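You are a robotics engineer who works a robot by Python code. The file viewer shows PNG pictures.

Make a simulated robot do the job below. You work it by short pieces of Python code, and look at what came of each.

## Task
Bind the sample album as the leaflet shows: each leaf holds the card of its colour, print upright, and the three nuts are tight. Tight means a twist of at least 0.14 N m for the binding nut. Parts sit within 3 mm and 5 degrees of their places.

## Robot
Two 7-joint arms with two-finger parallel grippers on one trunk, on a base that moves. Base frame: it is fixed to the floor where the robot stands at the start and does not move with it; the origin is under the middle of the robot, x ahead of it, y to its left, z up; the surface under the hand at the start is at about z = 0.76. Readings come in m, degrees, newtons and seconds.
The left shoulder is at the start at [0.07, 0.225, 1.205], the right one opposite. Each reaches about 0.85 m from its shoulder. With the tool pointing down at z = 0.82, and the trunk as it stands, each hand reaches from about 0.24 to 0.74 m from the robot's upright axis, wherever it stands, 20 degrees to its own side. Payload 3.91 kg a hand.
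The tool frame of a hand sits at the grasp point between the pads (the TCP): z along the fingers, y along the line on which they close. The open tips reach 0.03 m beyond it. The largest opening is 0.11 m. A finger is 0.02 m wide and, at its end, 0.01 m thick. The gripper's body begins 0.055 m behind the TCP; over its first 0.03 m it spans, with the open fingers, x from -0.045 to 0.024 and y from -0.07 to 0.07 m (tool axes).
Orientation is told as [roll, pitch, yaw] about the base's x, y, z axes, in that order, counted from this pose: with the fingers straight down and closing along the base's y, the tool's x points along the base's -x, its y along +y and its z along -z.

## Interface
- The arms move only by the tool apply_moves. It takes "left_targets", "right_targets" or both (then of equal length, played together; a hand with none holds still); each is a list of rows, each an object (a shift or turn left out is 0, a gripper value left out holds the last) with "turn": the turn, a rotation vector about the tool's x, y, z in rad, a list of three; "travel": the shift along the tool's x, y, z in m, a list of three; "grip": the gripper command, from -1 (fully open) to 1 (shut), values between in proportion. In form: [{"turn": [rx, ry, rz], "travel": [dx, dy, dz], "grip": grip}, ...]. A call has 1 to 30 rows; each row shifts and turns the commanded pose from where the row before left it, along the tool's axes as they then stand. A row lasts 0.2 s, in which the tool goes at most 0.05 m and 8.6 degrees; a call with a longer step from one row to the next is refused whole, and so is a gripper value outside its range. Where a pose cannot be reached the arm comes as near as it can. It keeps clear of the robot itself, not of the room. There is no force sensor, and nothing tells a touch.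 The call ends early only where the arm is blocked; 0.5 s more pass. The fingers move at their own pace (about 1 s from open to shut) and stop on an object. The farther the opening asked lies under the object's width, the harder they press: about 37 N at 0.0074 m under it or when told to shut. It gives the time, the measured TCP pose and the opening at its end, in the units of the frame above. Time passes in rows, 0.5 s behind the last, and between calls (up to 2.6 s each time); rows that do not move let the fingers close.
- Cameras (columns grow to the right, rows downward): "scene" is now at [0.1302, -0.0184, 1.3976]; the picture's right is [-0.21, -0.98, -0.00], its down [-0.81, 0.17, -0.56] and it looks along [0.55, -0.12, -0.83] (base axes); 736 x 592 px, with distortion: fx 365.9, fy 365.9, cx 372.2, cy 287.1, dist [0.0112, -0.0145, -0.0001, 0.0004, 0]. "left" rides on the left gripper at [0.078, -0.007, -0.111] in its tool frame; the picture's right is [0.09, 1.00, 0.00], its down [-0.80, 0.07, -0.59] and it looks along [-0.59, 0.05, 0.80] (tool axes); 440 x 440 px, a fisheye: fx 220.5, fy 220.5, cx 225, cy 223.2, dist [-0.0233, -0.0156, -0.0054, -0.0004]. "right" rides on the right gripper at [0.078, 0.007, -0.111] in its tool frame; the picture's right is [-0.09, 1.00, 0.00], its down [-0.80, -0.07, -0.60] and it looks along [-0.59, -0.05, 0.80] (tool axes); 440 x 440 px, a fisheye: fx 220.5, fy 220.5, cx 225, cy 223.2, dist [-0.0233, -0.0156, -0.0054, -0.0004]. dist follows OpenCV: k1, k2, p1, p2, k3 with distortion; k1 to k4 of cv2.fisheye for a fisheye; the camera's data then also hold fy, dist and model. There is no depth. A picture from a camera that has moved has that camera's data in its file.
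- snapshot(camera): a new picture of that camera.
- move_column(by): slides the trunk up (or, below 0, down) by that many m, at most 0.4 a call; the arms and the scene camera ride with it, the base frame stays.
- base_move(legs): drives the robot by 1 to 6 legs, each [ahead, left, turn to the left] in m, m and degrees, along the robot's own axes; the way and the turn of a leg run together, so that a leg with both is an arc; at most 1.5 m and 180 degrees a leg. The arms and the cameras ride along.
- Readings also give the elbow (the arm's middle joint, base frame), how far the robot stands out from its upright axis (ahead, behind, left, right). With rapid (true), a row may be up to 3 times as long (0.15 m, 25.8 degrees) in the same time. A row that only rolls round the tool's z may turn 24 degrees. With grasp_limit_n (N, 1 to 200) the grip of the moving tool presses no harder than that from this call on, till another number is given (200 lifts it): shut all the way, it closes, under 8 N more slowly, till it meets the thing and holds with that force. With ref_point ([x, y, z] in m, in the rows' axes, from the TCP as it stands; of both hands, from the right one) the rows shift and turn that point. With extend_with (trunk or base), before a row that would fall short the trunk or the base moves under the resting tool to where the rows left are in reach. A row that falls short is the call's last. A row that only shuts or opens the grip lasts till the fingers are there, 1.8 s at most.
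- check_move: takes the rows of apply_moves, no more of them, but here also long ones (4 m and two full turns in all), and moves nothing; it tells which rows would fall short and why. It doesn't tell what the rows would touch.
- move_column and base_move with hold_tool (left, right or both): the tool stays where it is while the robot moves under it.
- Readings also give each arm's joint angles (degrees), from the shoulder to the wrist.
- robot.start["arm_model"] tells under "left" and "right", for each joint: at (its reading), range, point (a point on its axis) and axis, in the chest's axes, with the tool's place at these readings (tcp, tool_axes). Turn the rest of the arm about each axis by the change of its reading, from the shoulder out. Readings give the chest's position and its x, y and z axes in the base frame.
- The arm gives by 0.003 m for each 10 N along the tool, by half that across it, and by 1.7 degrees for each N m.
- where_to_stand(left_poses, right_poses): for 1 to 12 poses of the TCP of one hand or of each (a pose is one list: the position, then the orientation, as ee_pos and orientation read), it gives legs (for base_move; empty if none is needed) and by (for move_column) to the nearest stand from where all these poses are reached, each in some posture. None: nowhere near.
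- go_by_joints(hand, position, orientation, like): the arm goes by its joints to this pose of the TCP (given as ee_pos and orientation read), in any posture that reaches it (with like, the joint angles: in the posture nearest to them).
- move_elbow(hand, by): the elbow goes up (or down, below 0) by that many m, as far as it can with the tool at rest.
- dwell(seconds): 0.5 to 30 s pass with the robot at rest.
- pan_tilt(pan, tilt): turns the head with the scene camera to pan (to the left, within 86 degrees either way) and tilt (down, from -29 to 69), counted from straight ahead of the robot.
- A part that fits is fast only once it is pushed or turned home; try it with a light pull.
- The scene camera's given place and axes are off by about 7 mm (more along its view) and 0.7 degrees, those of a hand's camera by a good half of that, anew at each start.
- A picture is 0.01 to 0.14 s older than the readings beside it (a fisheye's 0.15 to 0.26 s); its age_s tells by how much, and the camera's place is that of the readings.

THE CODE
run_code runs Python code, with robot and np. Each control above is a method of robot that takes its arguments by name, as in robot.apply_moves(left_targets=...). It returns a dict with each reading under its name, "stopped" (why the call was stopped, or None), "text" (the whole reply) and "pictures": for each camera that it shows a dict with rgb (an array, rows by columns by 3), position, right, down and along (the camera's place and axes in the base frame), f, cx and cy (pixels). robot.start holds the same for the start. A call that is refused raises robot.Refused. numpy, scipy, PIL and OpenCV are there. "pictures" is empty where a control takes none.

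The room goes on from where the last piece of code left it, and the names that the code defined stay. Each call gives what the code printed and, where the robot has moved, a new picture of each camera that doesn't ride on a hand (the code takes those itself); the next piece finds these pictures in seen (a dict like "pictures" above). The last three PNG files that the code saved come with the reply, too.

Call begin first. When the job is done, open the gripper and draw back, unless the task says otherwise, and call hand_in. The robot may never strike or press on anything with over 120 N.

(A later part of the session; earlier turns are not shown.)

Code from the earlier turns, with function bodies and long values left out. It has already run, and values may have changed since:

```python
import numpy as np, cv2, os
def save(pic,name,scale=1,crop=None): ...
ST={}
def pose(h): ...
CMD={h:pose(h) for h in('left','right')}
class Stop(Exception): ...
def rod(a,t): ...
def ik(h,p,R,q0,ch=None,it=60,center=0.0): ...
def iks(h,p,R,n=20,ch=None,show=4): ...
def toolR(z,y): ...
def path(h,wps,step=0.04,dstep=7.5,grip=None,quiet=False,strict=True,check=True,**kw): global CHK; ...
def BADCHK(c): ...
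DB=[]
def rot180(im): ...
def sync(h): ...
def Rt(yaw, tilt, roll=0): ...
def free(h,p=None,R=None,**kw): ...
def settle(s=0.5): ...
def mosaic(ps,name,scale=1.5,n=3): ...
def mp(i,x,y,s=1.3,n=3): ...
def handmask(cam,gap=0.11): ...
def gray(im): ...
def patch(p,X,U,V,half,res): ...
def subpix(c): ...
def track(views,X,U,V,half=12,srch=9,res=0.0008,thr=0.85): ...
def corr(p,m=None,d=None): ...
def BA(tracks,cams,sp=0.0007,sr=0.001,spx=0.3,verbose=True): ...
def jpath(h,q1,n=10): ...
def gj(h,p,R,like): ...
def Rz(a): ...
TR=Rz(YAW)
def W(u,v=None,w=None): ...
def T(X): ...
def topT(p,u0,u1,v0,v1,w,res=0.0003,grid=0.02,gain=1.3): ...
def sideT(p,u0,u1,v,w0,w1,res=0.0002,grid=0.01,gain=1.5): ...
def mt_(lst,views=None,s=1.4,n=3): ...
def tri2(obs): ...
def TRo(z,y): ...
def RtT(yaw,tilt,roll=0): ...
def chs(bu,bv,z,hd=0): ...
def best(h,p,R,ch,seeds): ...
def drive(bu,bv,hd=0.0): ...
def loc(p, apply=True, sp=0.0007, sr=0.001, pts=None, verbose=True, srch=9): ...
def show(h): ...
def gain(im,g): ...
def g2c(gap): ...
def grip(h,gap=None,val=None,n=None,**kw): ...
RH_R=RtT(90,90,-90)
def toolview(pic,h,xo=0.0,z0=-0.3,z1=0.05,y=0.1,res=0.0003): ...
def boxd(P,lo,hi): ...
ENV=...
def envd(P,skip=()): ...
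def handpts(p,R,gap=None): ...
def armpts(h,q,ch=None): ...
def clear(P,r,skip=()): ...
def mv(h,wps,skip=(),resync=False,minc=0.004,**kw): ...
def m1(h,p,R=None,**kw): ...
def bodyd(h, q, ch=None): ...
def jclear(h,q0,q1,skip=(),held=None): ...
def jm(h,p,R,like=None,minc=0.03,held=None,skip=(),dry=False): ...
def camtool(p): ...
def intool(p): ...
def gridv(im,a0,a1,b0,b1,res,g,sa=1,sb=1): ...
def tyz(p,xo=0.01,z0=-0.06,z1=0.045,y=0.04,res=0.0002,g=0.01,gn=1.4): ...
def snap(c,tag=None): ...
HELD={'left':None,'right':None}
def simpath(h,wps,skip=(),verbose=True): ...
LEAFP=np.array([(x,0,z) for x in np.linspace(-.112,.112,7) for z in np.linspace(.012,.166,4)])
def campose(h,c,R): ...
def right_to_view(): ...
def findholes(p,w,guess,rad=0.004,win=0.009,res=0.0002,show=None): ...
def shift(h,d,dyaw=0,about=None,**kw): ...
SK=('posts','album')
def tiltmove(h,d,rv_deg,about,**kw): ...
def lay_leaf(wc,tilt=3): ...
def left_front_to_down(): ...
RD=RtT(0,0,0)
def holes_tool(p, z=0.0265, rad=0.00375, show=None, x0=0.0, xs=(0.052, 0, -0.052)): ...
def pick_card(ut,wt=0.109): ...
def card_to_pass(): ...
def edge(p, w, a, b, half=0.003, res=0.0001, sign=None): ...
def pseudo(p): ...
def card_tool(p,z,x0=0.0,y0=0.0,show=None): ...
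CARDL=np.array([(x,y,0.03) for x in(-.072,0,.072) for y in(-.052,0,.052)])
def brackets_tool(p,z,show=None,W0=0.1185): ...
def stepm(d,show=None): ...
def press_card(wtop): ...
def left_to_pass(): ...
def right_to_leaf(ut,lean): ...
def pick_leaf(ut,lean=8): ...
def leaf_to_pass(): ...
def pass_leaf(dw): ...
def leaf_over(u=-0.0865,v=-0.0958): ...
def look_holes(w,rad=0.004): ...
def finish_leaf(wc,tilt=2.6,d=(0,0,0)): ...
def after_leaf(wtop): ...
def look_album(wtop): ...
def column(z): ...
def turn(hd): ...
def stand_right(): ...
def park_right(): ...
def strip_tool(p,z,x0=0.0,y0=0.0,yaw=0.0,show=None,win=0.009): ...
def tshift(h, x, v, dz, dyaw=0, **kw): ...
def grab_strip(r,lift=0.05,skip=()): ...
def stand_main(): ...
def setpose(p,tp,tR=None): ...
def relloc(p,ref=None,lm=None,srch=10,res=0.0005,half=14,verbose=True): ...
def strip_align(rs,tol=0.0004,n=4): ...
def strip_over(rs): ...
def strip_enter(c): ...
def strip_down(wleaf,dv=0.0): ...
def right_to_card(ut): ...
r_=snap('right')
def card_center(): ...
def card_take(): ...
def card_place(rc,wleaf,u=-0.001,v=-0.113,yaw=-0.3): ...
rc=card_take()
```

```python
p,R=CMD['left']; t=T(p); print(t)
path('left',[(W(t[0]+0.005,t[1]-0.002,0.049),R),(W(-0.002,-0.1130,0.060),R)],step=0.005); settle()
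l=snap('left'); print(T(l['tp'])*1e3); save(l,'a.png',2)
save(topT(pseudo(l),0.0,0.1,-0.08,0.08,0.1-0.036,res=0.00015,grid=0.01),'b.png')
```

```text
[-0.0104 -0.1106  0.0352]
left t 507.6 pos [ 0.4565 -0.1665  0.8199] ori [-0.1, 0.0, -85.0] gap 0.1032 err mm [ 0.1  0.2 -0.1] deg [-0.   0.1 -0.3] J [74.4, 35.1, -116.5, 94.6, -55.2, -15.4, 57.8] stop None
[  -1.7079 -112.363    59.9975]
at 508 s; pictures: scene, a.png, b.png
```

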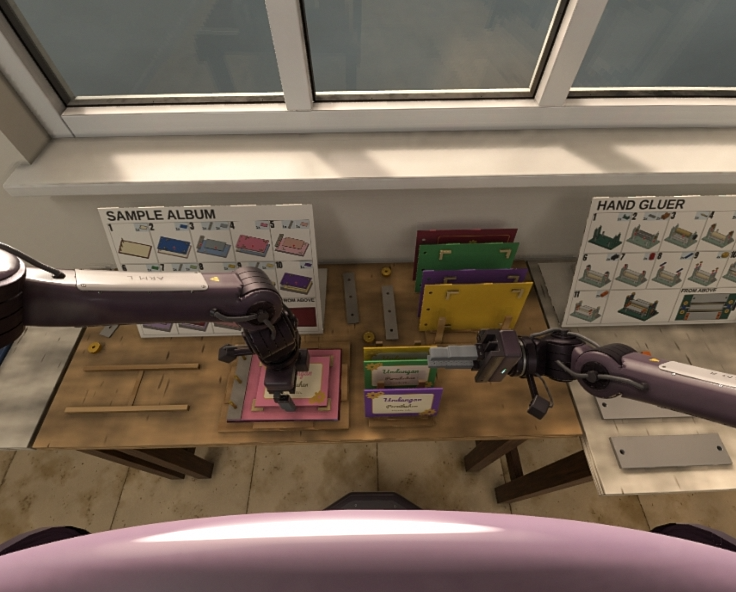

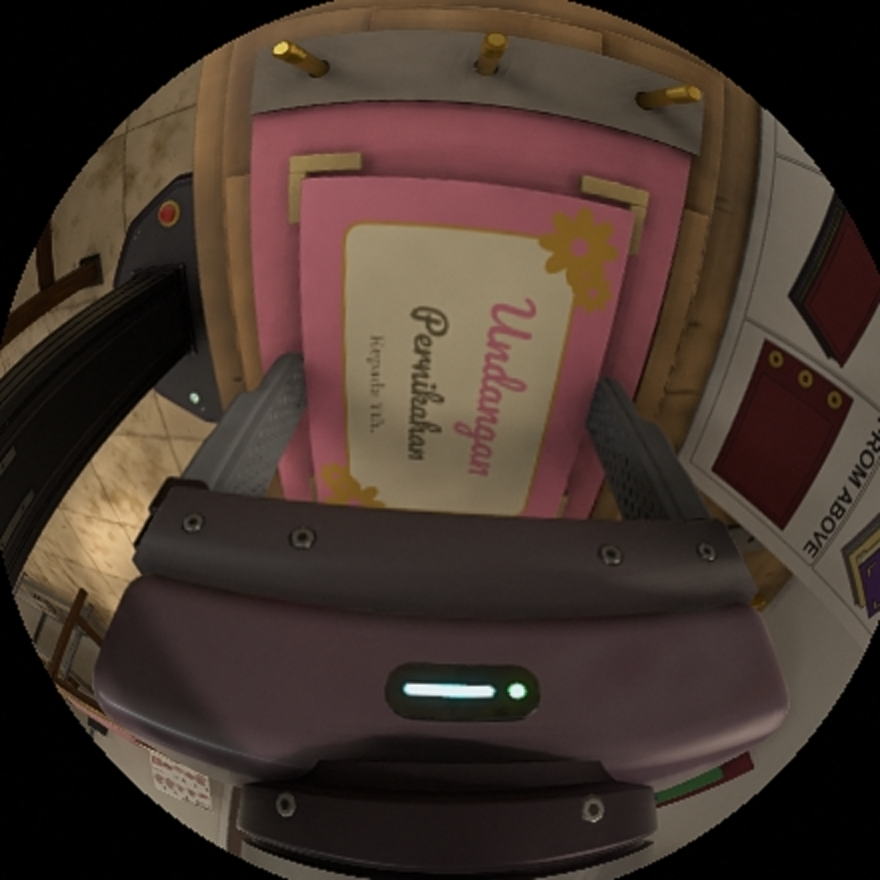

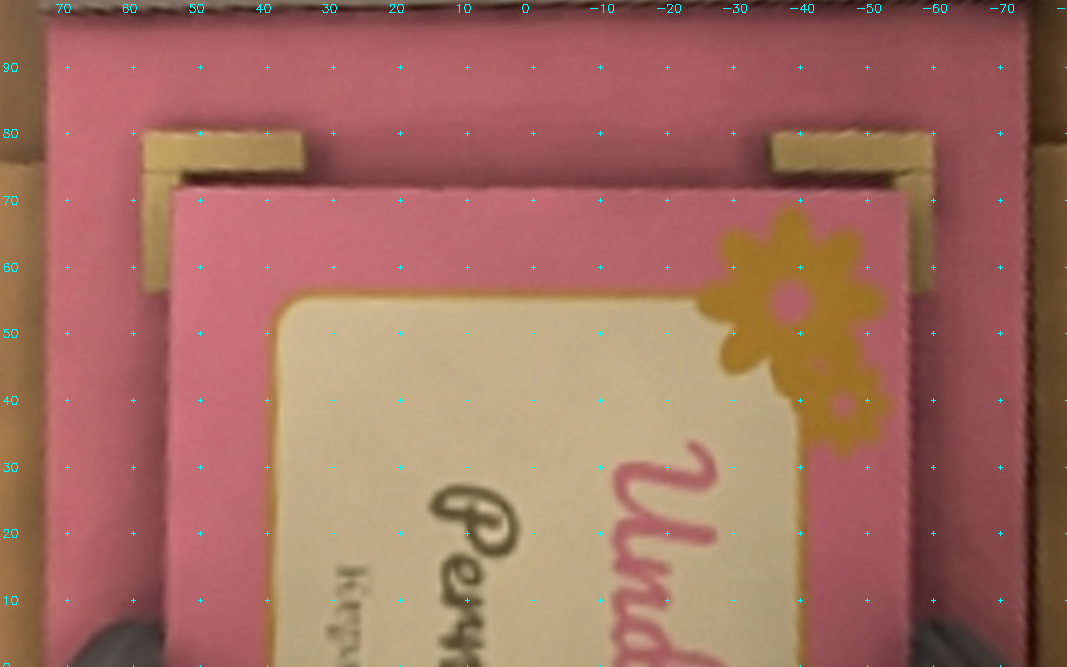

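```python
def brackets_tool(p,z,show=None,W0=0.1185):
    q=pseudo(p); y0=0; x0=0.080; w=0.1-z
    for it in range(3):
        hf=0.003 if it==0 else 0.002
        f1=edge(q,w,(x0,y0+0.056),(x0,y0+0.038),hf); f2=edge(q,w,(x0,y0-0.056),(x0,y0-0.038),hf); x0=(f1[0]+f2[0])/2
        l=edge(q,w,(x0-0.0045,y0+W0/2),(x0-0.0012,y0+W0/2),hf); r=edge(q,w,(x0-0.0045,y0-W0/2),(x0-0.0012,y0-W0/2),hf)
        li=edge(q,w,(x0-0.0045,y0+0.0348),(x0-0.0012,y0+0.0348),hf); ri=edge(q,w,(x0-0.0045,y0-0.0348),(x0-0.0012,y0-0.0348),hf)
        y0=(l[1]+r[1]+li[1]+ri[1])/4; wd=(l[1]+li[1]-r[1]-ri[1])/2; yaw=np.degrees(np.arctan2(-(f1[0]-f2[0]),0.094))
    zs=z+(T(q['position'])[2]-w)*(0.094/wd-1)
    xc=x0-(W0/2+0.02); yc=y0-np.radians(yaw)*0.077
    print('pocket: x %.2f v %.2f (bars %.2f, lens %.1f %.1f) z given %.2f by scale %.2f yaw %.2f'%(xc*1e3,yc*1e3,y0*1e3,(l[1]-li[1])*1e3,(ri[1]-r[1])*1e3,z*1e3,zs*1e3,yaw))
    if show: save(topT(q,0.0,0.1,-0.08,0.08,w,res=0.00015,grid=0.01),show)
    return xc,yc,zs,yaw,y0
def guard(h='left',lim=0.0035):
    e=(pose(h)[0]-CMD[h][0])@TR
    if np.abs(e).max()>lim: print('contact?',e); raise Stop('contact')
def zbr(l,wleaf): return (T(l['tp'])[2]+T(CMD['left'][0])[2])/2-(wleaf+0.003)
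brackets_tool(l,zbr(l,0.021))
for p in DB[-40:]:
    if p['cam']=='left' and 0.045<T(p['tp'])[2]<0.062 and T(p['tp'])[1]<-0.1 and p['st']['left_finger_gap']>0.1: brackets_tool(p,T(p['tp'])[2]-0.024)
```

```text
pocket: x 1.03 v -0.63 (bars -0.66, lens 23.9 24.1) z given 36.00 by scale 35.30 yaw -0.02
pocket: x 0.77 v 1.54 (bars 1.41, lens 23.9 24.4) z given 23.48 by scale 27.55 yaw -0.10
pocket: x 1.15 v 1.40 (bars 1.36, lens 23.9 24.4) z given 25.89 by scale 29.64 yaw -0.03
pocket: x 0.54 v 0.50 (bars 0.43, lens 24.1 24.2) z given 26.39 by scale 30.05 yaw -0.05
pocket: x 0.75 v 0.47 (bars 0.44, lens 24.0 24.3) z given 26.39 by scale 30.00 yaw -0.02
pocket: x 0.92 v 0.26 (bars 0.23, lens 23.8 23.9) z given 25.35 by scale 29.10 yaw -0.02
pocket: x 0.73 v 0.36 (bars 0.36, lens 24.0 24.2) z given 22.67 by scale 26.35 yaw 0.00
pocket: x 1.22 v 1.11 (bars 0.18, lens 23.8 24.1) z given 36.68 by scale 35.55 yaw -0.69
pocket: x 1.34 v -0.98 (bars -1.94, lens 24.1 24.2) z given 31.37 by scale 30.21 yaw -0.72
pocket: x 0.64 v -1.16 (bars -1.62, lens 23.8 24.2) z given 28.63 by scale 27.11 yaw -0.34
pocket: x 0.61 v -1.20 (bars -1.62, lens 23.8 24.2) z given 28.60 by scale 27.12 yaw -0.31
pocket: x 0.61 v -1.19 (bars -1.60, lens 23.8 24.2) z given 28.52 by scale 27.09 yaw -0.30
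pocket: x 0.56 v -1.09 (bars -1.47, lens 23.8 24.0) z given 28.13 by scale 27.04 yaw -0.28
pocket: x 0.55 v -1.08 (bars -1.47, lens 23.8 24.0) z given 28.03 by scale 26.94 yaw -0.29
pocket: x 0.56 v -1.12 (bars -1.48, lens 23.9 24.1) z given 27.77 by scale 26.75 yaw -0.27
pocket: x 0.58 v -1.13 (bars -1.47, lens 23.9 24.0) z given 27.65 by scale 26.66 yaw -0.25
pocket: x 1.03 v -0.63 (bars -0.66, lens 23.9 24.1) z given 36.00 by scale 35.30 yaw -0.02
at 508 s; pictures: none, as the robot has not moved
```

```python
def card_seat(rc,wleaf):
    for zt in (0.0340,0.0312):
        w=T(CMD['left'][0])[2]; shift('left',(0,0,wleaf+0.003+zt-w),step=0.002,skip=SK); guard()
        for i in range(4):
            settle(); l=snap('left'); x,y,z,yw,yb=brackets_tool(l,zbr(l,wleaf)); dyaw=yw-rc[3]; dx=x-rc[0]-0.0002; dy=y-rc[1]
            if max(abs(dx),abs(dy))<0.0004 and abs(dyaw)<0.25: break
            if max(abs(dx),abs(dy))>0.004 or i==3: raise Stop('pocket off')
            tshift('left',dx*0.75,dy*0.75,0,dyaw=dyaw*0.8 if abs(dyaw)>0.2 else 0,step=0.002,skip=SK); guard()
    w=T(CMD['left'][0])[2]; shift('left',(0,0,wleaf+0.0305-w),step=0.0015,skip=SK); settle()
    l=snap('left'); return brackets_tool(l,zbr(l,wleaf),show='b.png')
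print(rc)
l=snap('left'); rc2=card_tool(l,0.0262) if False else None
r=card_seat((rc[0],rc[1],rc[2],-0.35),0.021)
```

```text
(np.float64(0.0002872159061156482), np.float64(5.076345987006141e-05), np.float64(0.026480809601124117), np.float64(-0.4045594842142738))
left T [  -1.6 -112.9   57.1] err [ 0.4  0.1 -0.9] [ 0.   0.1 -0.3] gap 0.1032 J [  74   35 -116   94  -55  -16   58] clr h28 a142
pocket: x 0.68 v -0.40 (bars -0.46, lens 23.9 24.2) z given 33.91 by scale 32.61 yaw -0.05
left T [  -2.5 -113.4   58.4] err [-0.9 -0.6  0.4] [0.1 0.1 0.1] gap 0.1032 J [  74   35 -116   94  -55  -16   58] clr h28 a143
pocket: x 1.11 v -0.55 (bars -1.33, lens 24.0 24.1) z given 34.13 by scale 33.54 yaw -0.58
left T [  -2.7 -113.6   58.3] err [-1.5 -1.2  0.3] [0.1 0.2 0.2] gap 0.1032 J [  74   35 -116   94  -55  -16   58] clr h28 a142
pocket: x 1.22 v -0.60 (bars -1.31, lens 24.0 24.1) z given 34.13 by scale 33.49 yaw -0.53
left T [  -1.9 -112.2   56.2] err [-1.2 -0.3 -1.8] [0.1 0.2 0.2] gap 0.1032 J [  74   35 -116   94  -55  -15   58] clr h28 a143
pocket: x -0.28 v 0.48 (bars -0.25, lens 23.7 24.1) z given 33.51 by scale 32.48 yaw -0.54
Traceback (most recent call last):
  File "code83", line 14, in <module>
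    r=card_seat((rc[0],rc[1],rc[2],-0.35),0.021)
  File "code83", line 8, in card_seat
    if max(abs(dx),abs(dy))>0.004 or i==3: raise Stop('pocket off')
                                           ^^^^^^^^^^^^^^^^^^^^^^^^
Stop: pocket off
at 512 s; pictures: scene
```

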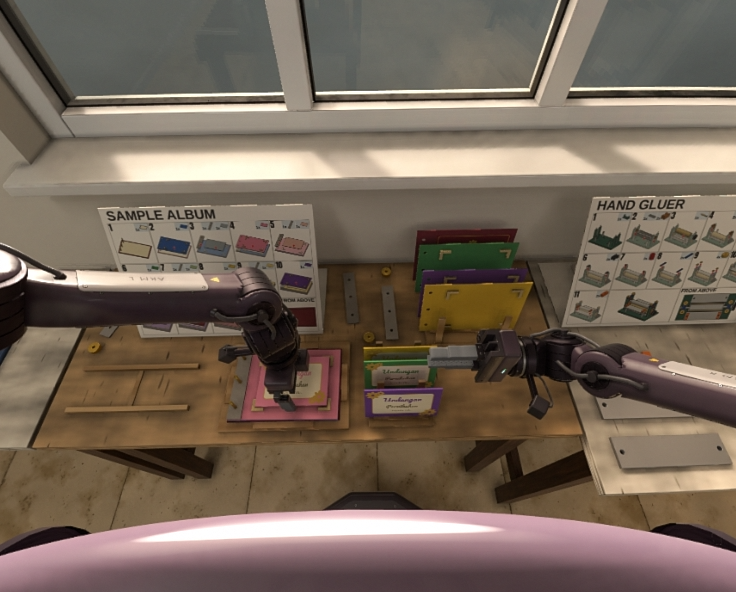

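```python
def card_seat(rc,wleaf,zts=(0.0340,0.0312),d0=(0,0)):
    dx,dy=d0
    for zt in zts:
        w=T(CMD['left'][0])[2]; tshift('left',dx*0.5,dy*0.5,w-(wleaf+0.003+zt),step=0.002,skip=SK); guard()
        for i in range(5):
            settle(); l=snap('left'); x,y,z,yw,yb=brackets_tool(l,zbr(l,wleaf)); dyaw=yw-rc[3]; dx=x-rc[0]-0.0002; dy=y-rc[1]
            if abs(dx)<0.0007 and abs(dy)+abs(np.radians(dyaw))*0.065<0.0009: break
            if max(abs(dx),abs(dy))>0.004 or i==4: raise Stop('pocket off')
            tshift('left',dx*0.55,dy*0.55,0,dyaw=dyaw*0.5 if abs(dyaw)>0.25 else 0,step=0.002,skip=SK); guard()
    w=T(CMD['left'][0])[2]; tshift('left',dx*0.3,dy*0.3,w-(wleaf+0.0305),step=0.0015,skip=SK); settle()
    l=snap('left'); return brackets_tool(l,zbr(l,wleaf),show='b.png')
r=card_seat((rc[0],rc[1],rc[2],-0.35),0.021,zts=(0.0315,),d0=(-0.00077,0.0004))
```

```text
left T [  -1.7 -112.4   55.8] err [-0.8 -0.2  0.3] [0.1 0.2 0.2] gap 0.1032 J [  74   35 -116   94  -55  -15   58] clr h26 a141
pocket: x 0.24 v 0.29 (bars -0.46, lens 23.8 24.0) z given 31.53 by scale 30.79 yaw -0.56
left T [  -1.4 -111.7   50.9] err [-0.4  0.6 -0.6] [ 0.1 -0.   0.2] gap 0.1032 J [  73   35 -117   93  -54  -16   57] clr h22 a139
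pocket: x 0.05 v 0.07 (bars -0.61, lens 23.7 24.0) z given 27.46 by scale 26.99 yaw -0.51
at 514 s; pictures: scene, b.png
```

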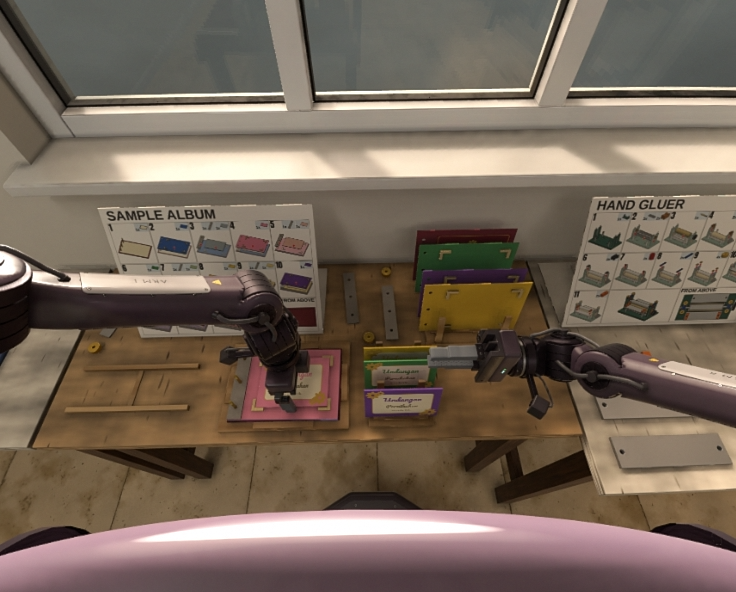

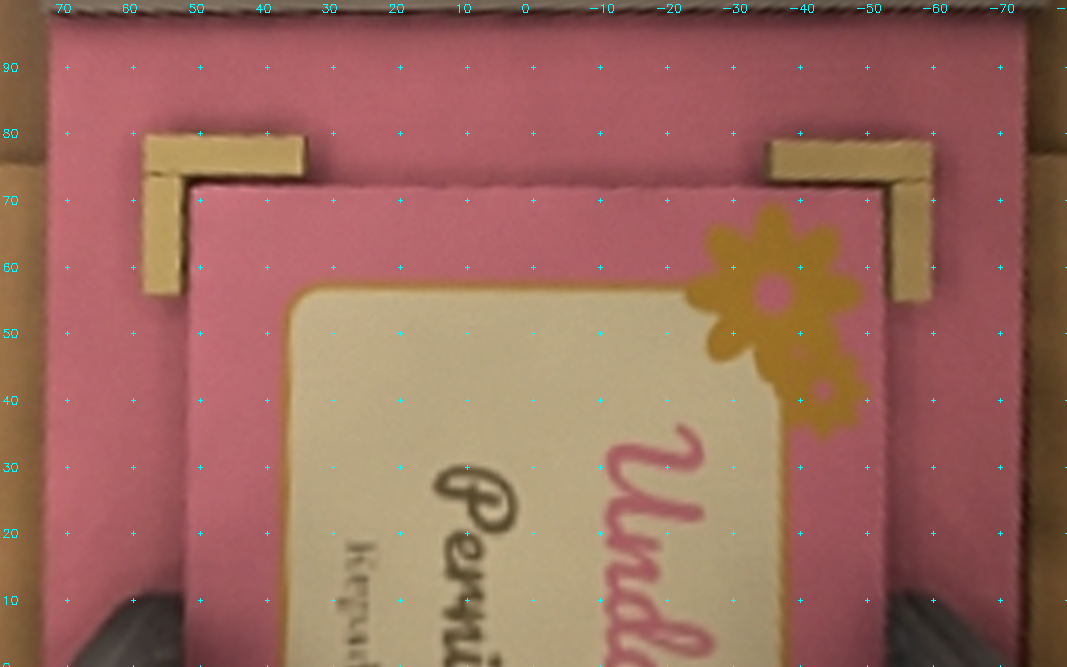

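```python
def card_release(wleaf):
    shift('left',(0,0,0.0005),skip=SK)
    grip('left',0.11,n=3); HELD['left']=None
    shift('left',(0,0,0.05),step=0.01,skip=SK)
    m1('left',(-0.001,-0.112,wleaf+0.07),RD,skip=SK)
    press_card(wleaf+0.003); grip('left',0.11,n=1)
    l=look_album(wleaf+0.003); save(l,'a.png',2)
card_release(0.021)
left_to_pass()
def axis_pt(ut,wt,tilt,d):
    a=np.radians(tilt); return (ut-d*np.sin(a),-0.496,wt+d*np.cos(a))
grip('right',0.03,n=1)
mv('right',[(W(0.0,-0.46,0.27),RtT(90,45,-90)),(W(0.17,-0.496,0.26),RtT(0,18,90))],minc=0.015,dstep=8)
m1('right',axis_pt(0.259,0.136,18,0.075),RtT(0,18,90),step=0.02); settle()
r_=snap('right'); save(topT(r_,0.17,0.33,-0.64,-0.38,0.154,res=0.0003,grid=0.01),'c.png')
```

```text
left T [  -1.4 -111.7   50.9] err [-0.4  0.6 -1.1] [ 0.1 -0.   0.2] gap 0.1032 J [  73   35 -117   93  -54  -16   57] clr h22 a139
left gap 0.1098 None
left T [  -1.6 -112.4  102.7] err [-0.7 -0.1  0.7] [ 0.1 -0.  -0.2] gap 0.1099 J [  80   38 -115  101  -60  -14   62] clr h39 a177
left T [  -0.7 -111.5   90. ] err [ 0.3  0.5 -1. ] [ 0.   0.1 -0.4] gap 0.1099 J [  84   34 -124  100  -54  -11  -26] clr h61 a166
left gap 0.0 None
left T [  -1.3 -113.1   70. ] err [-0.3 -1.1  1. ] [-0.1  0.  -0.2] gap 0.0 J [  82   33 -125   97  -51  -12  -27] clr h39 a151
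left T [  -1.4 -111.7   54.8] err [-0.4  0.3  3.8] [-0.  -0.1 -0.2] gap 0.0 J [  80   32 -125   94  -50  -12  -28] clr h21 a140
left T [  -0.9 -112.    84.3] err [0.1 0.  0.3] [-0.1 -0.1 -0.1] gap 0.0 J [  83   34 -124   99  -53  -12  -27] clr h38 a164
left gap 0.1096 None
left T [ -10.1 -100.4  117.1] err [-0.1 -0.4  2.1] [-0.2 -0.1 -0. ] gap 0.1096 J [  86   42 -126  114  -49  -32  -19] clr h39 a188
loc left 3 d mm [ 0.6  0.3 -0. ] deg [-0.   -0.02  0.03] px 0.37
left gap 0.0295 None
left T [ -20.3 -126.5  300.6] err [-0.3  3.5  0.6] [-0.3  0.3 -0.3] gap 0.0295 J [  72   75 -117  108   14   57  -32] clr h101 a190
right gap 0.0301 None
right T [ 170.2 -495.3  259. ] err [ 0.2  0.7 -1. ] [-0.3  0.  -0.4] gap 0.0301 J [ 102   42 -116   93  -60   -6   50] clr h68 a169
right T [ 237.  -494.6  206.4] err [ 1.2  1.4 -0.9] [-0.3 -0.1 -0.5] gap 0.0301 J [  94   30 -117   70  -54   -1   42] clr h15 a84
at 541 s; pictures: scene, b.png, a.png, c.png
```

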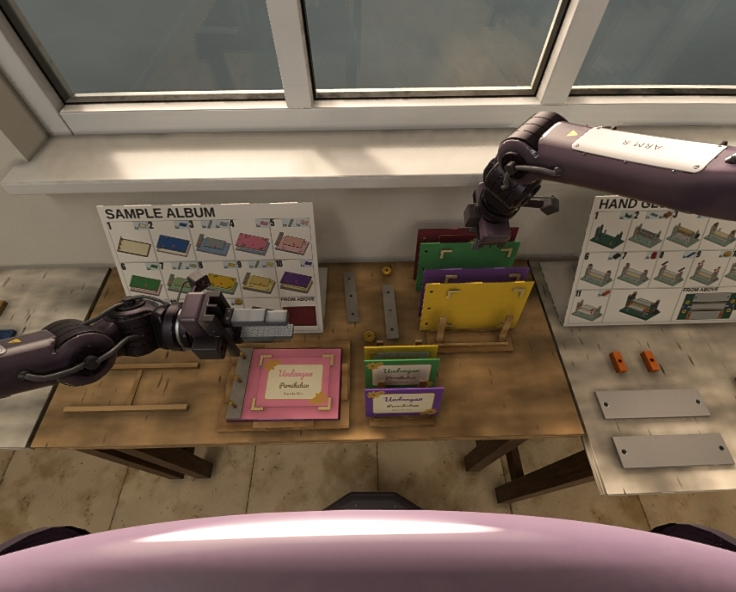

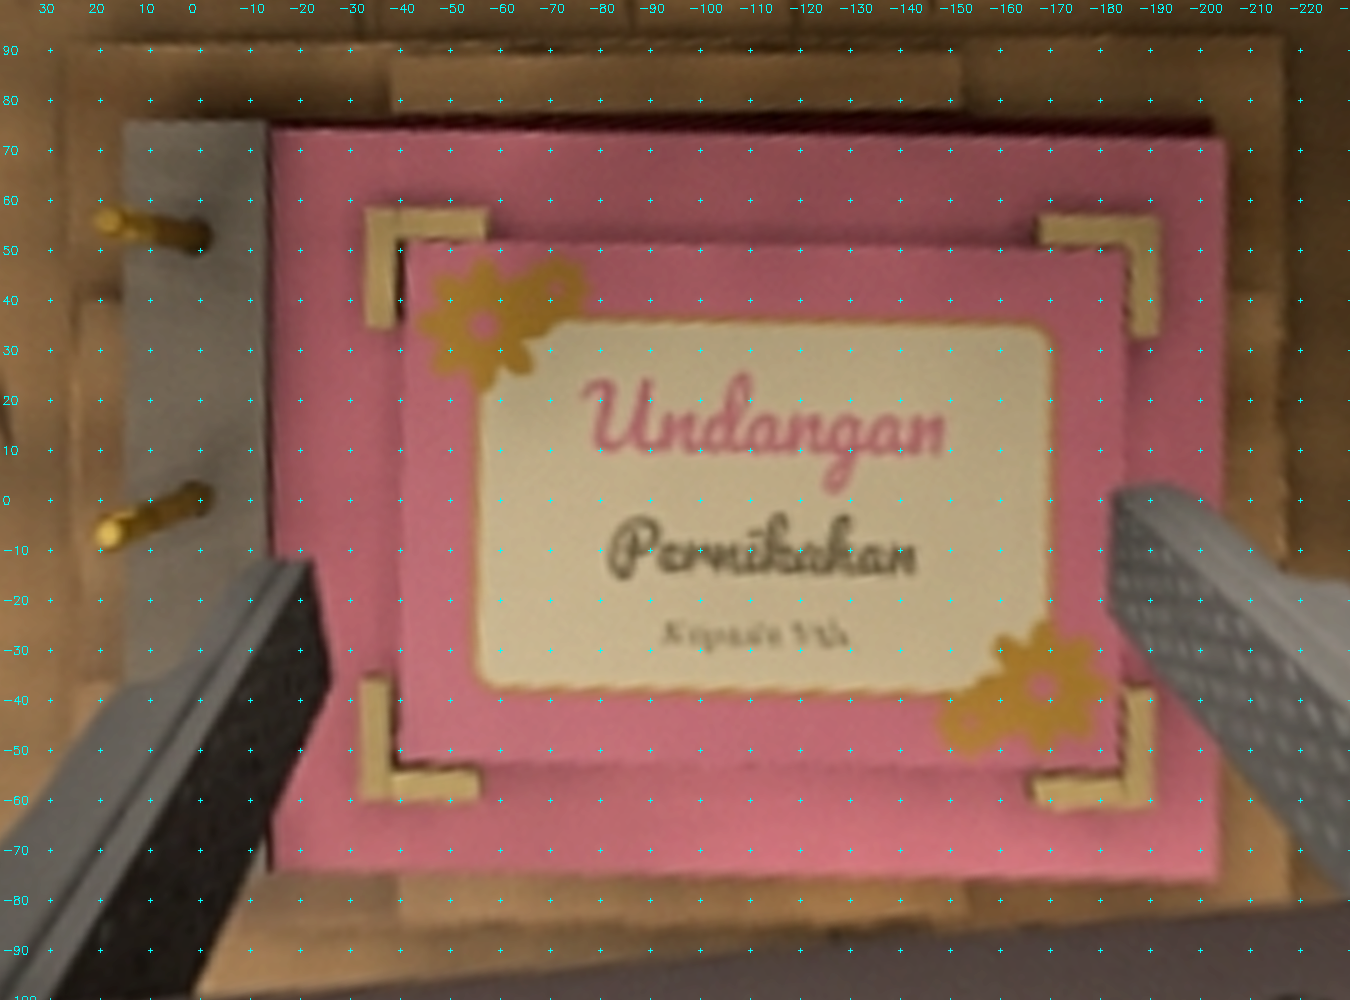

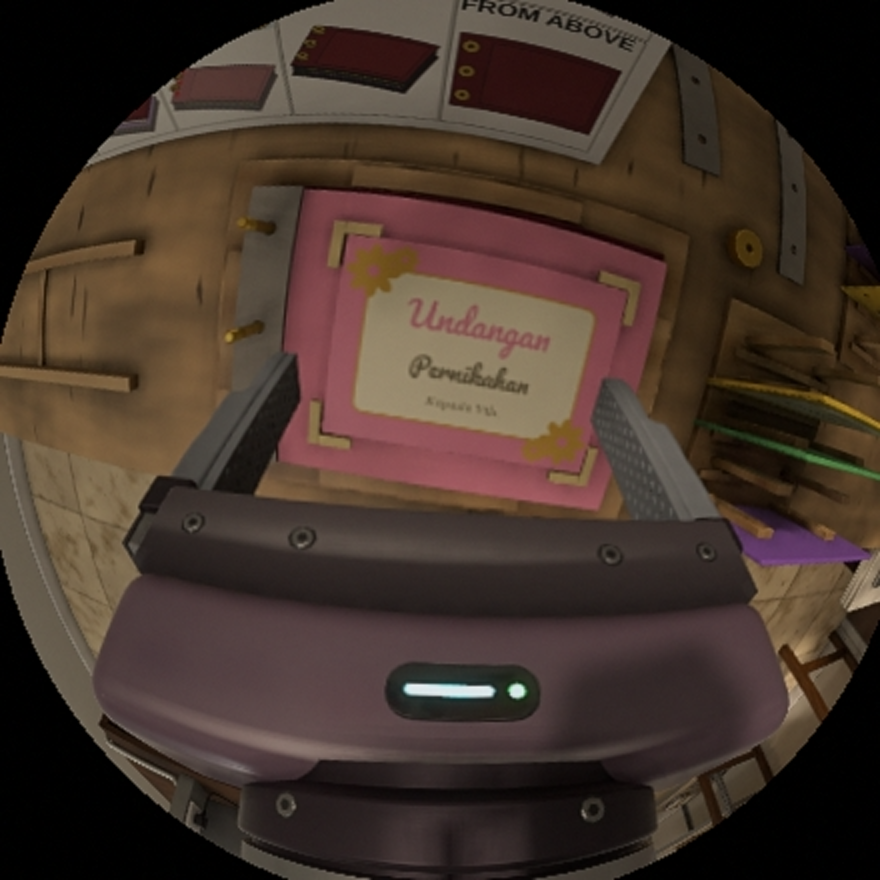

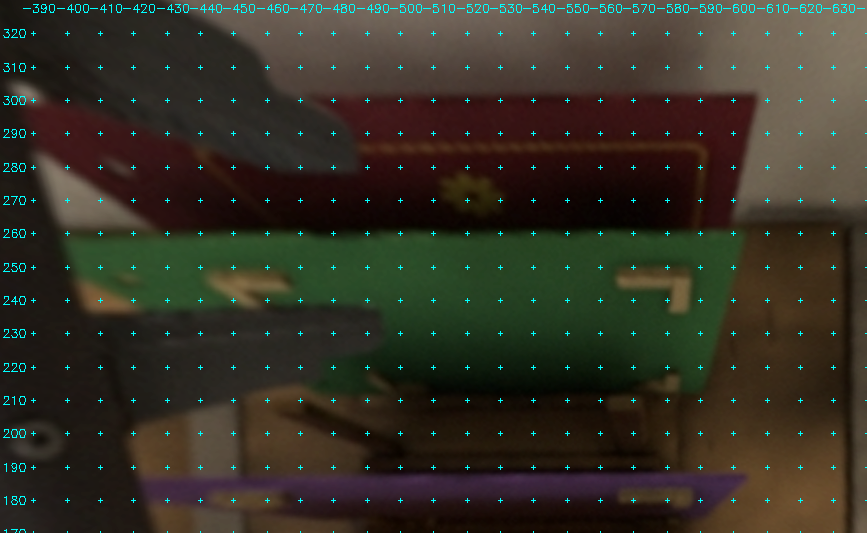

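```python
LS=('leaves','lrack')
m1('right',axis_pt(0.258,0.136,18,0.03),RtT(0,18,90),step=0.01,skip=LS); guard('right',0.004)
m1('right',(0.2245,-0.496,0.168),RtT(0,3,90),step=0.004,dstep=2.5,skip=LS); guard('right',0.004)
r0=snap('right')
grip('right',val=1,n=3)
m1('right',(0.224,-0.496,0.188),RtT(0,3,90),step=0.005,skip=LS); guard('right',0.004)
r1=snap('right')
mv('right',[(W(0.222,-0.496,0.267),RtT(0,3,90)),(W(0.215,-0.496,0.35),RtT(0,3,90))],step=0.012,skip=LS)
HELD['right']=LEAFP
r2=snap('right'); mosaic([r0,r1,r2],'c.png',1.3)
ENV['leaves']=([0.143,-0.61,0],[0.302,-0.384,0.158])
leaf_to_pass()
```

```text
right T [ 250.5 -497.2  165.3] err [ 1.8 -1.2  0.8] [-0.2 -0.1  0.1] gap 0.0301 J [  90   26 -121   62  -48    2   41] clr h19 a54
right T [ 227.1 -494.5  168.9] err [2.6 1.5 0.9] [ 0.  -0.3  0.1] gap 0.0301 J [  89   17 -123   48  -61   19   36] clr h17 a35
right gap 0.0012 None
right T [ 225.5 -495.5  189.4] err [1.5 0.5 1.4] [-0.1 -0.1 -0.4] gap 0.0012 J [  91   19 -122   51  -63   18   36] clr h16 a47
right T [ 215.8 -497.5  352.5] err [ 0.8 -1.5  2.5] [-0.1 -0.1 -0.5] gap 0.0012 J [ 111   23 -122   62  -75   26   38] clr h13 a181
right T [ -18.4 -359.6  300.7] err [1.6 0.4 0.7] [-0.  -0.2 -0.2] gap 0.0012 J [ 53  69 -93 110   1  49 141] clr h29 a163
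left T [ -21.6 -186.3  300.1] err [-1.6  1.2 -0.4] [-0.3  0.  -0.3] gap 0.0295 J [  72   67 -118  110   16   48  -32] clr h172 a181
at 559 s; pictures: scene, c.png, a.png, b.png
```

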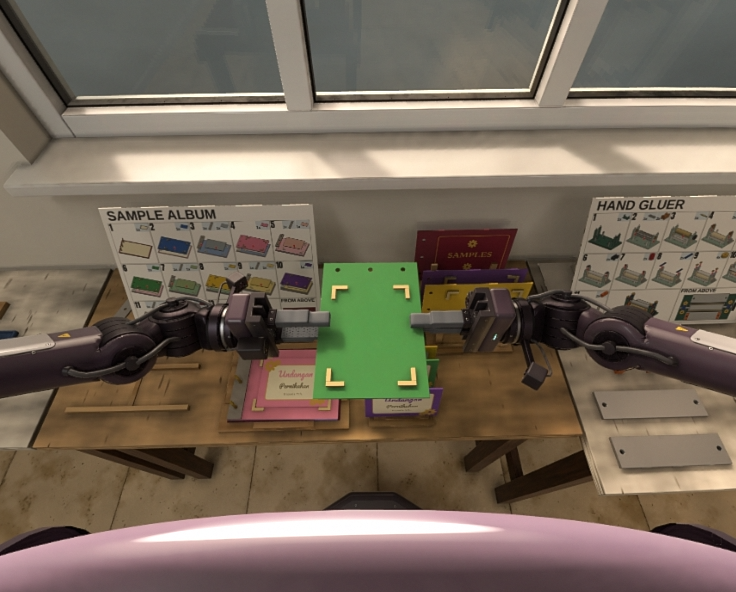

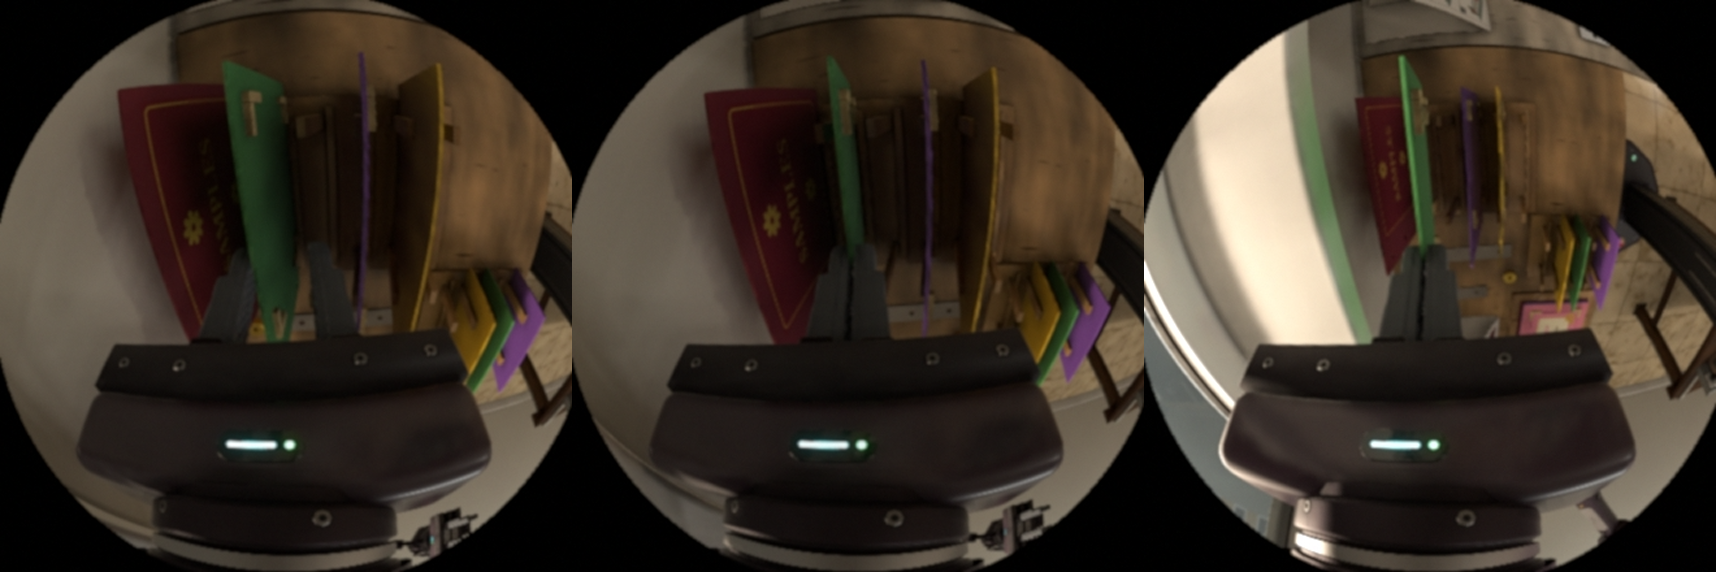

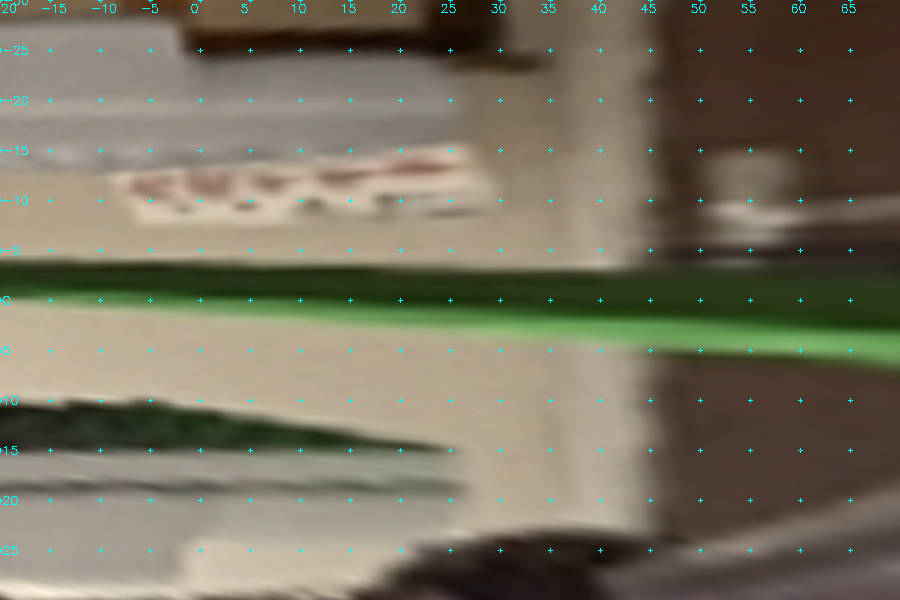

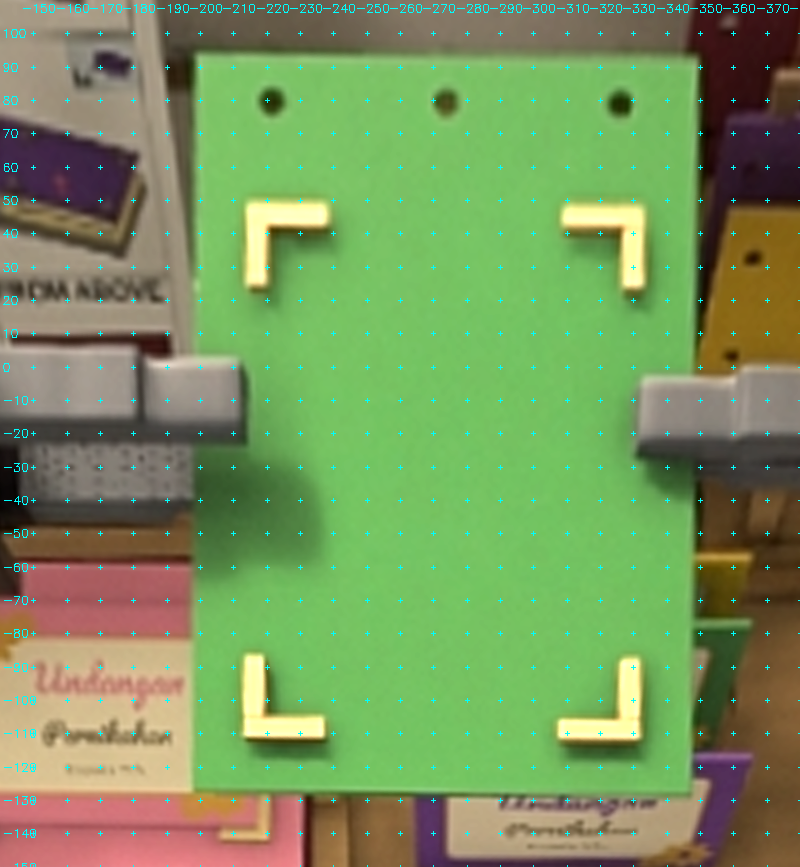

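```python
pass_leaf(0.0012); leaf_over(-0.0875,-0.0995); c,yaw=look_holes(0.066)
```

```text
left T [ -19.8 -187.1  301.9] err [0.2 0.4 0.2] [-0.3  0.  -0.3] gap 0.0295 J [  72   67 -118  110   16   48  -32] clr h173 a182
left gap 0.0009 None
right gap 0.03 None
right T [ -18.7 -440.7  300.3] err [ 1.3 -0.7  0.3] [-0.  -0.1 -0.3] gap 0.03 J [ 52  77 -91 106   0  61 141] clr h132 a164
left T [ -86.7 -100.    98.3] err [ 0.8 -0.5 -1.7] [-0.1  0.1  0. ] gap 0.0009 J [-12  33 -75  86  83  10 -53] clr h15 a137
left T [ -87.9 -100.7   66.4] err [-0.4 -1.2  0.4] [-0.1  0.1  0. ] gap 0.0009 J [-16  26 -66  77  78  17 -49] clr h29 a121
right gap 0.1101 None
right T [ -19.9 -399.6  310.4] err [0.1 0.4 0.4] [ 0.1  0.1 -0.1] gap 0.1101 J [  72   72 -115  109   12   55  -32] clr h115 a169
right T [ -17.6 -118.9  220.6] err [2.4 1.1 0.6] [ 0.1 -0.1 -0.4] gap 0.1101 J [  92    6 -113  100  -38   -8  -80] clr h130 a224
right T [-14.2 -27.6 107.5] err [ 2.5  0.6 -0.6] [ 0.2 -0.  -0.1] gap 0.1101 J [  73  -16 -115   64  -39   -6  -91] clr h25 a171
loc right 11 d mm [-0.7  0.1  0.8] deg [ 0.01  0.01 -0.01] px 0.17
holes [[50.8, 0.2], [-1.0, 0.3], [-52.8, 0.6]] c [-0.98  0.36] yaw -0.27
at 583 s; pictures: scene, a.png, b.png
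```

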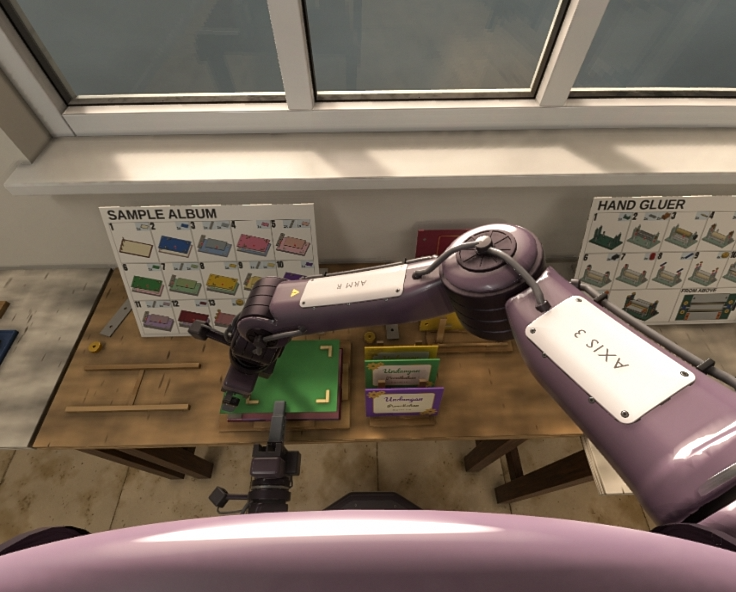

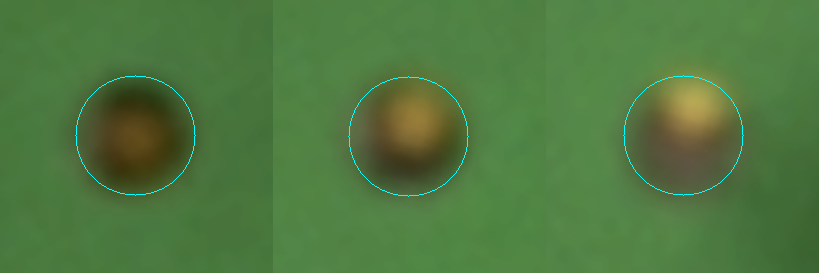

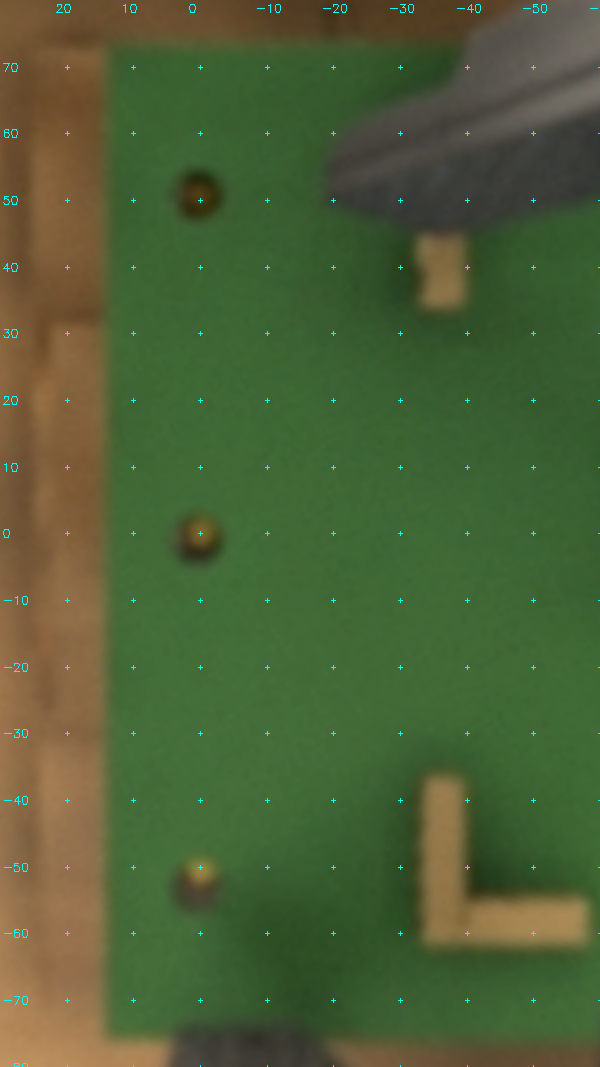

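```python
shift('left',(0.0005,-0.0003,-0.002),dyaw=0.27,about=(0,0,0),step=0.002,skip=SK); settle(); c,yaw=look_holes(0.064)
if np.abs(c).max()<0.001:
    shift('left',(-c[0]*0.5,-c[1]*0.5,-0.010),step=0.003,skip=SK); settle(); c,yaw=look_holes(0.054)
l=snap('left'); save(l,'c.png',3,(100,0,330,200))
```

```text
left T [-86.2 -99.5  62. ] err [ 0.3  0.7 -2. ] [-0.2  0.1 -0.2] gap 0.0009 J [-18  25 -62  77  75  20 -50] clr h27 a119
loc right 11 d mm [-0.7  0.1  0.7] deg [ 0.01  0.01 -0.01] px 0.19
holes [[52.5, -1.4], [0.5, -1.4], [-51.3, -0.7]] c [ 0.57 -1.18] yaw -0.39
at 585 s; pictures: scene, a.png, b.png, c.png
```

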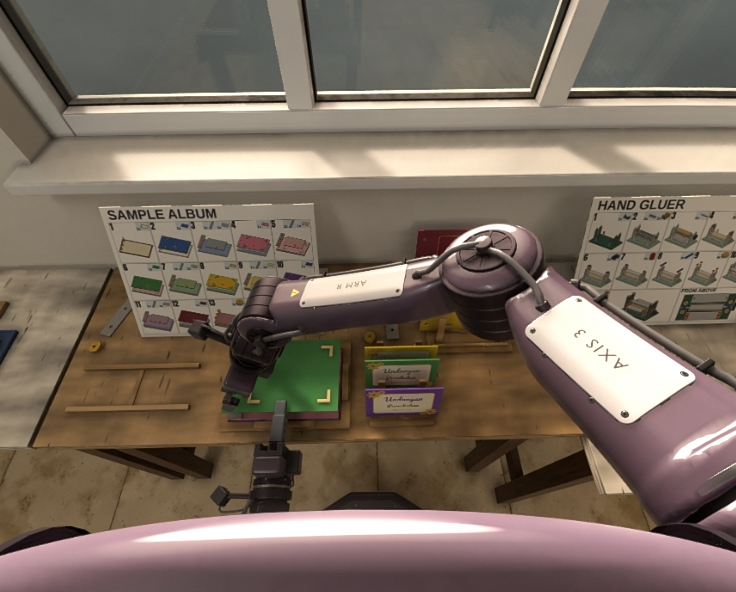

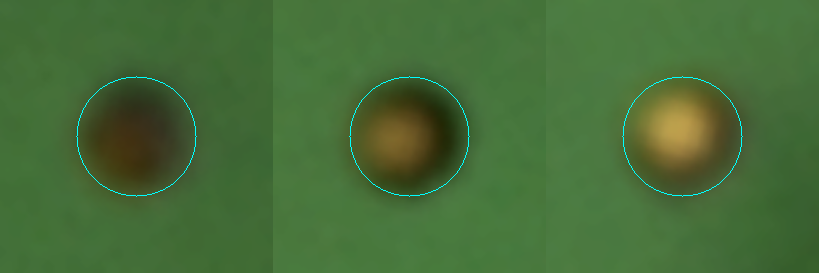

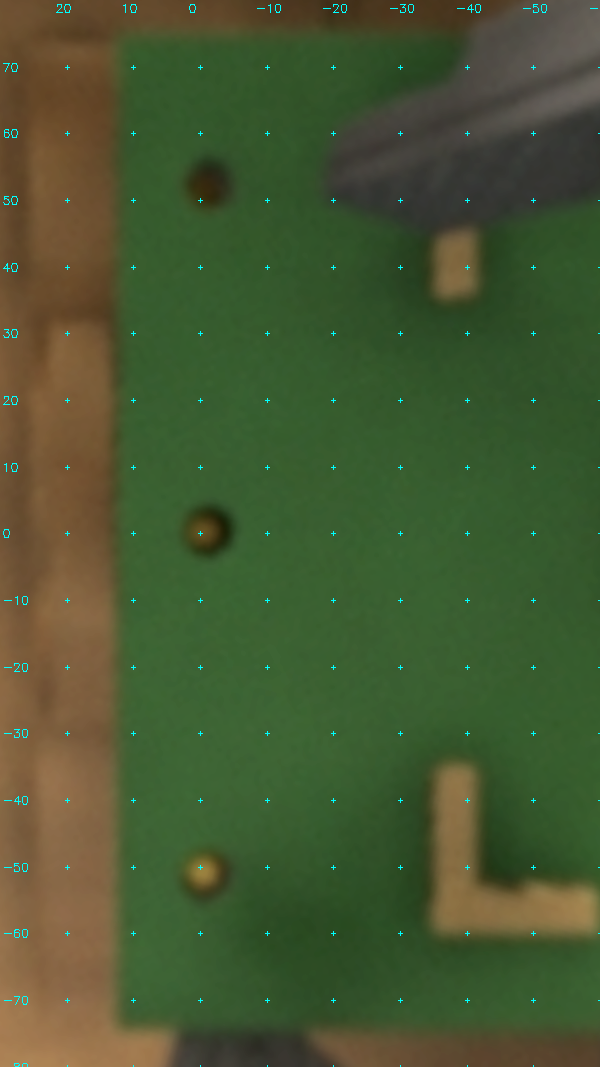

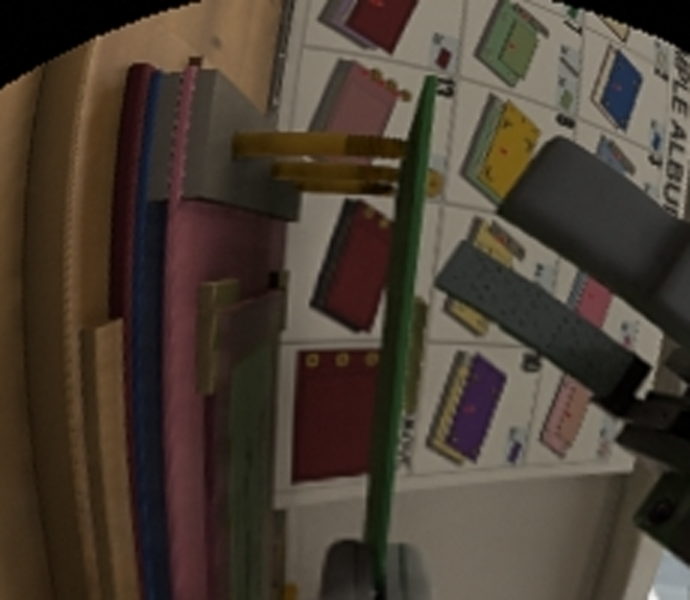

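```python
shift('left',(-0.0002,0.0006,-0.009),step=0.003,skip=SK); settle(); guard(); c,yaw=look_holes(0.054)
l=snap('left'); save(l,'c.png',3,(100,0,330,200))
```

```text
left T [ -87.9 -100.3   53.5] err [-1.1 -0.7 -1.5] [-0.2 -0.  -0. ] gap 0.0009 J [-22  22 -54  76  69  26 -52] clr h28 a116
loc right 11 d mm [-0.9  0.1  0.8] deg [ 0.01  0.01 -0.01] px 0.17
holes [[51.7, -1.0], [-0.6, -0.5], [-52.7, 0.0]] c [-0.54 -0.49] yaw -0.55
at 587 s; pictures: scene, a.png, b.png, c.png
```

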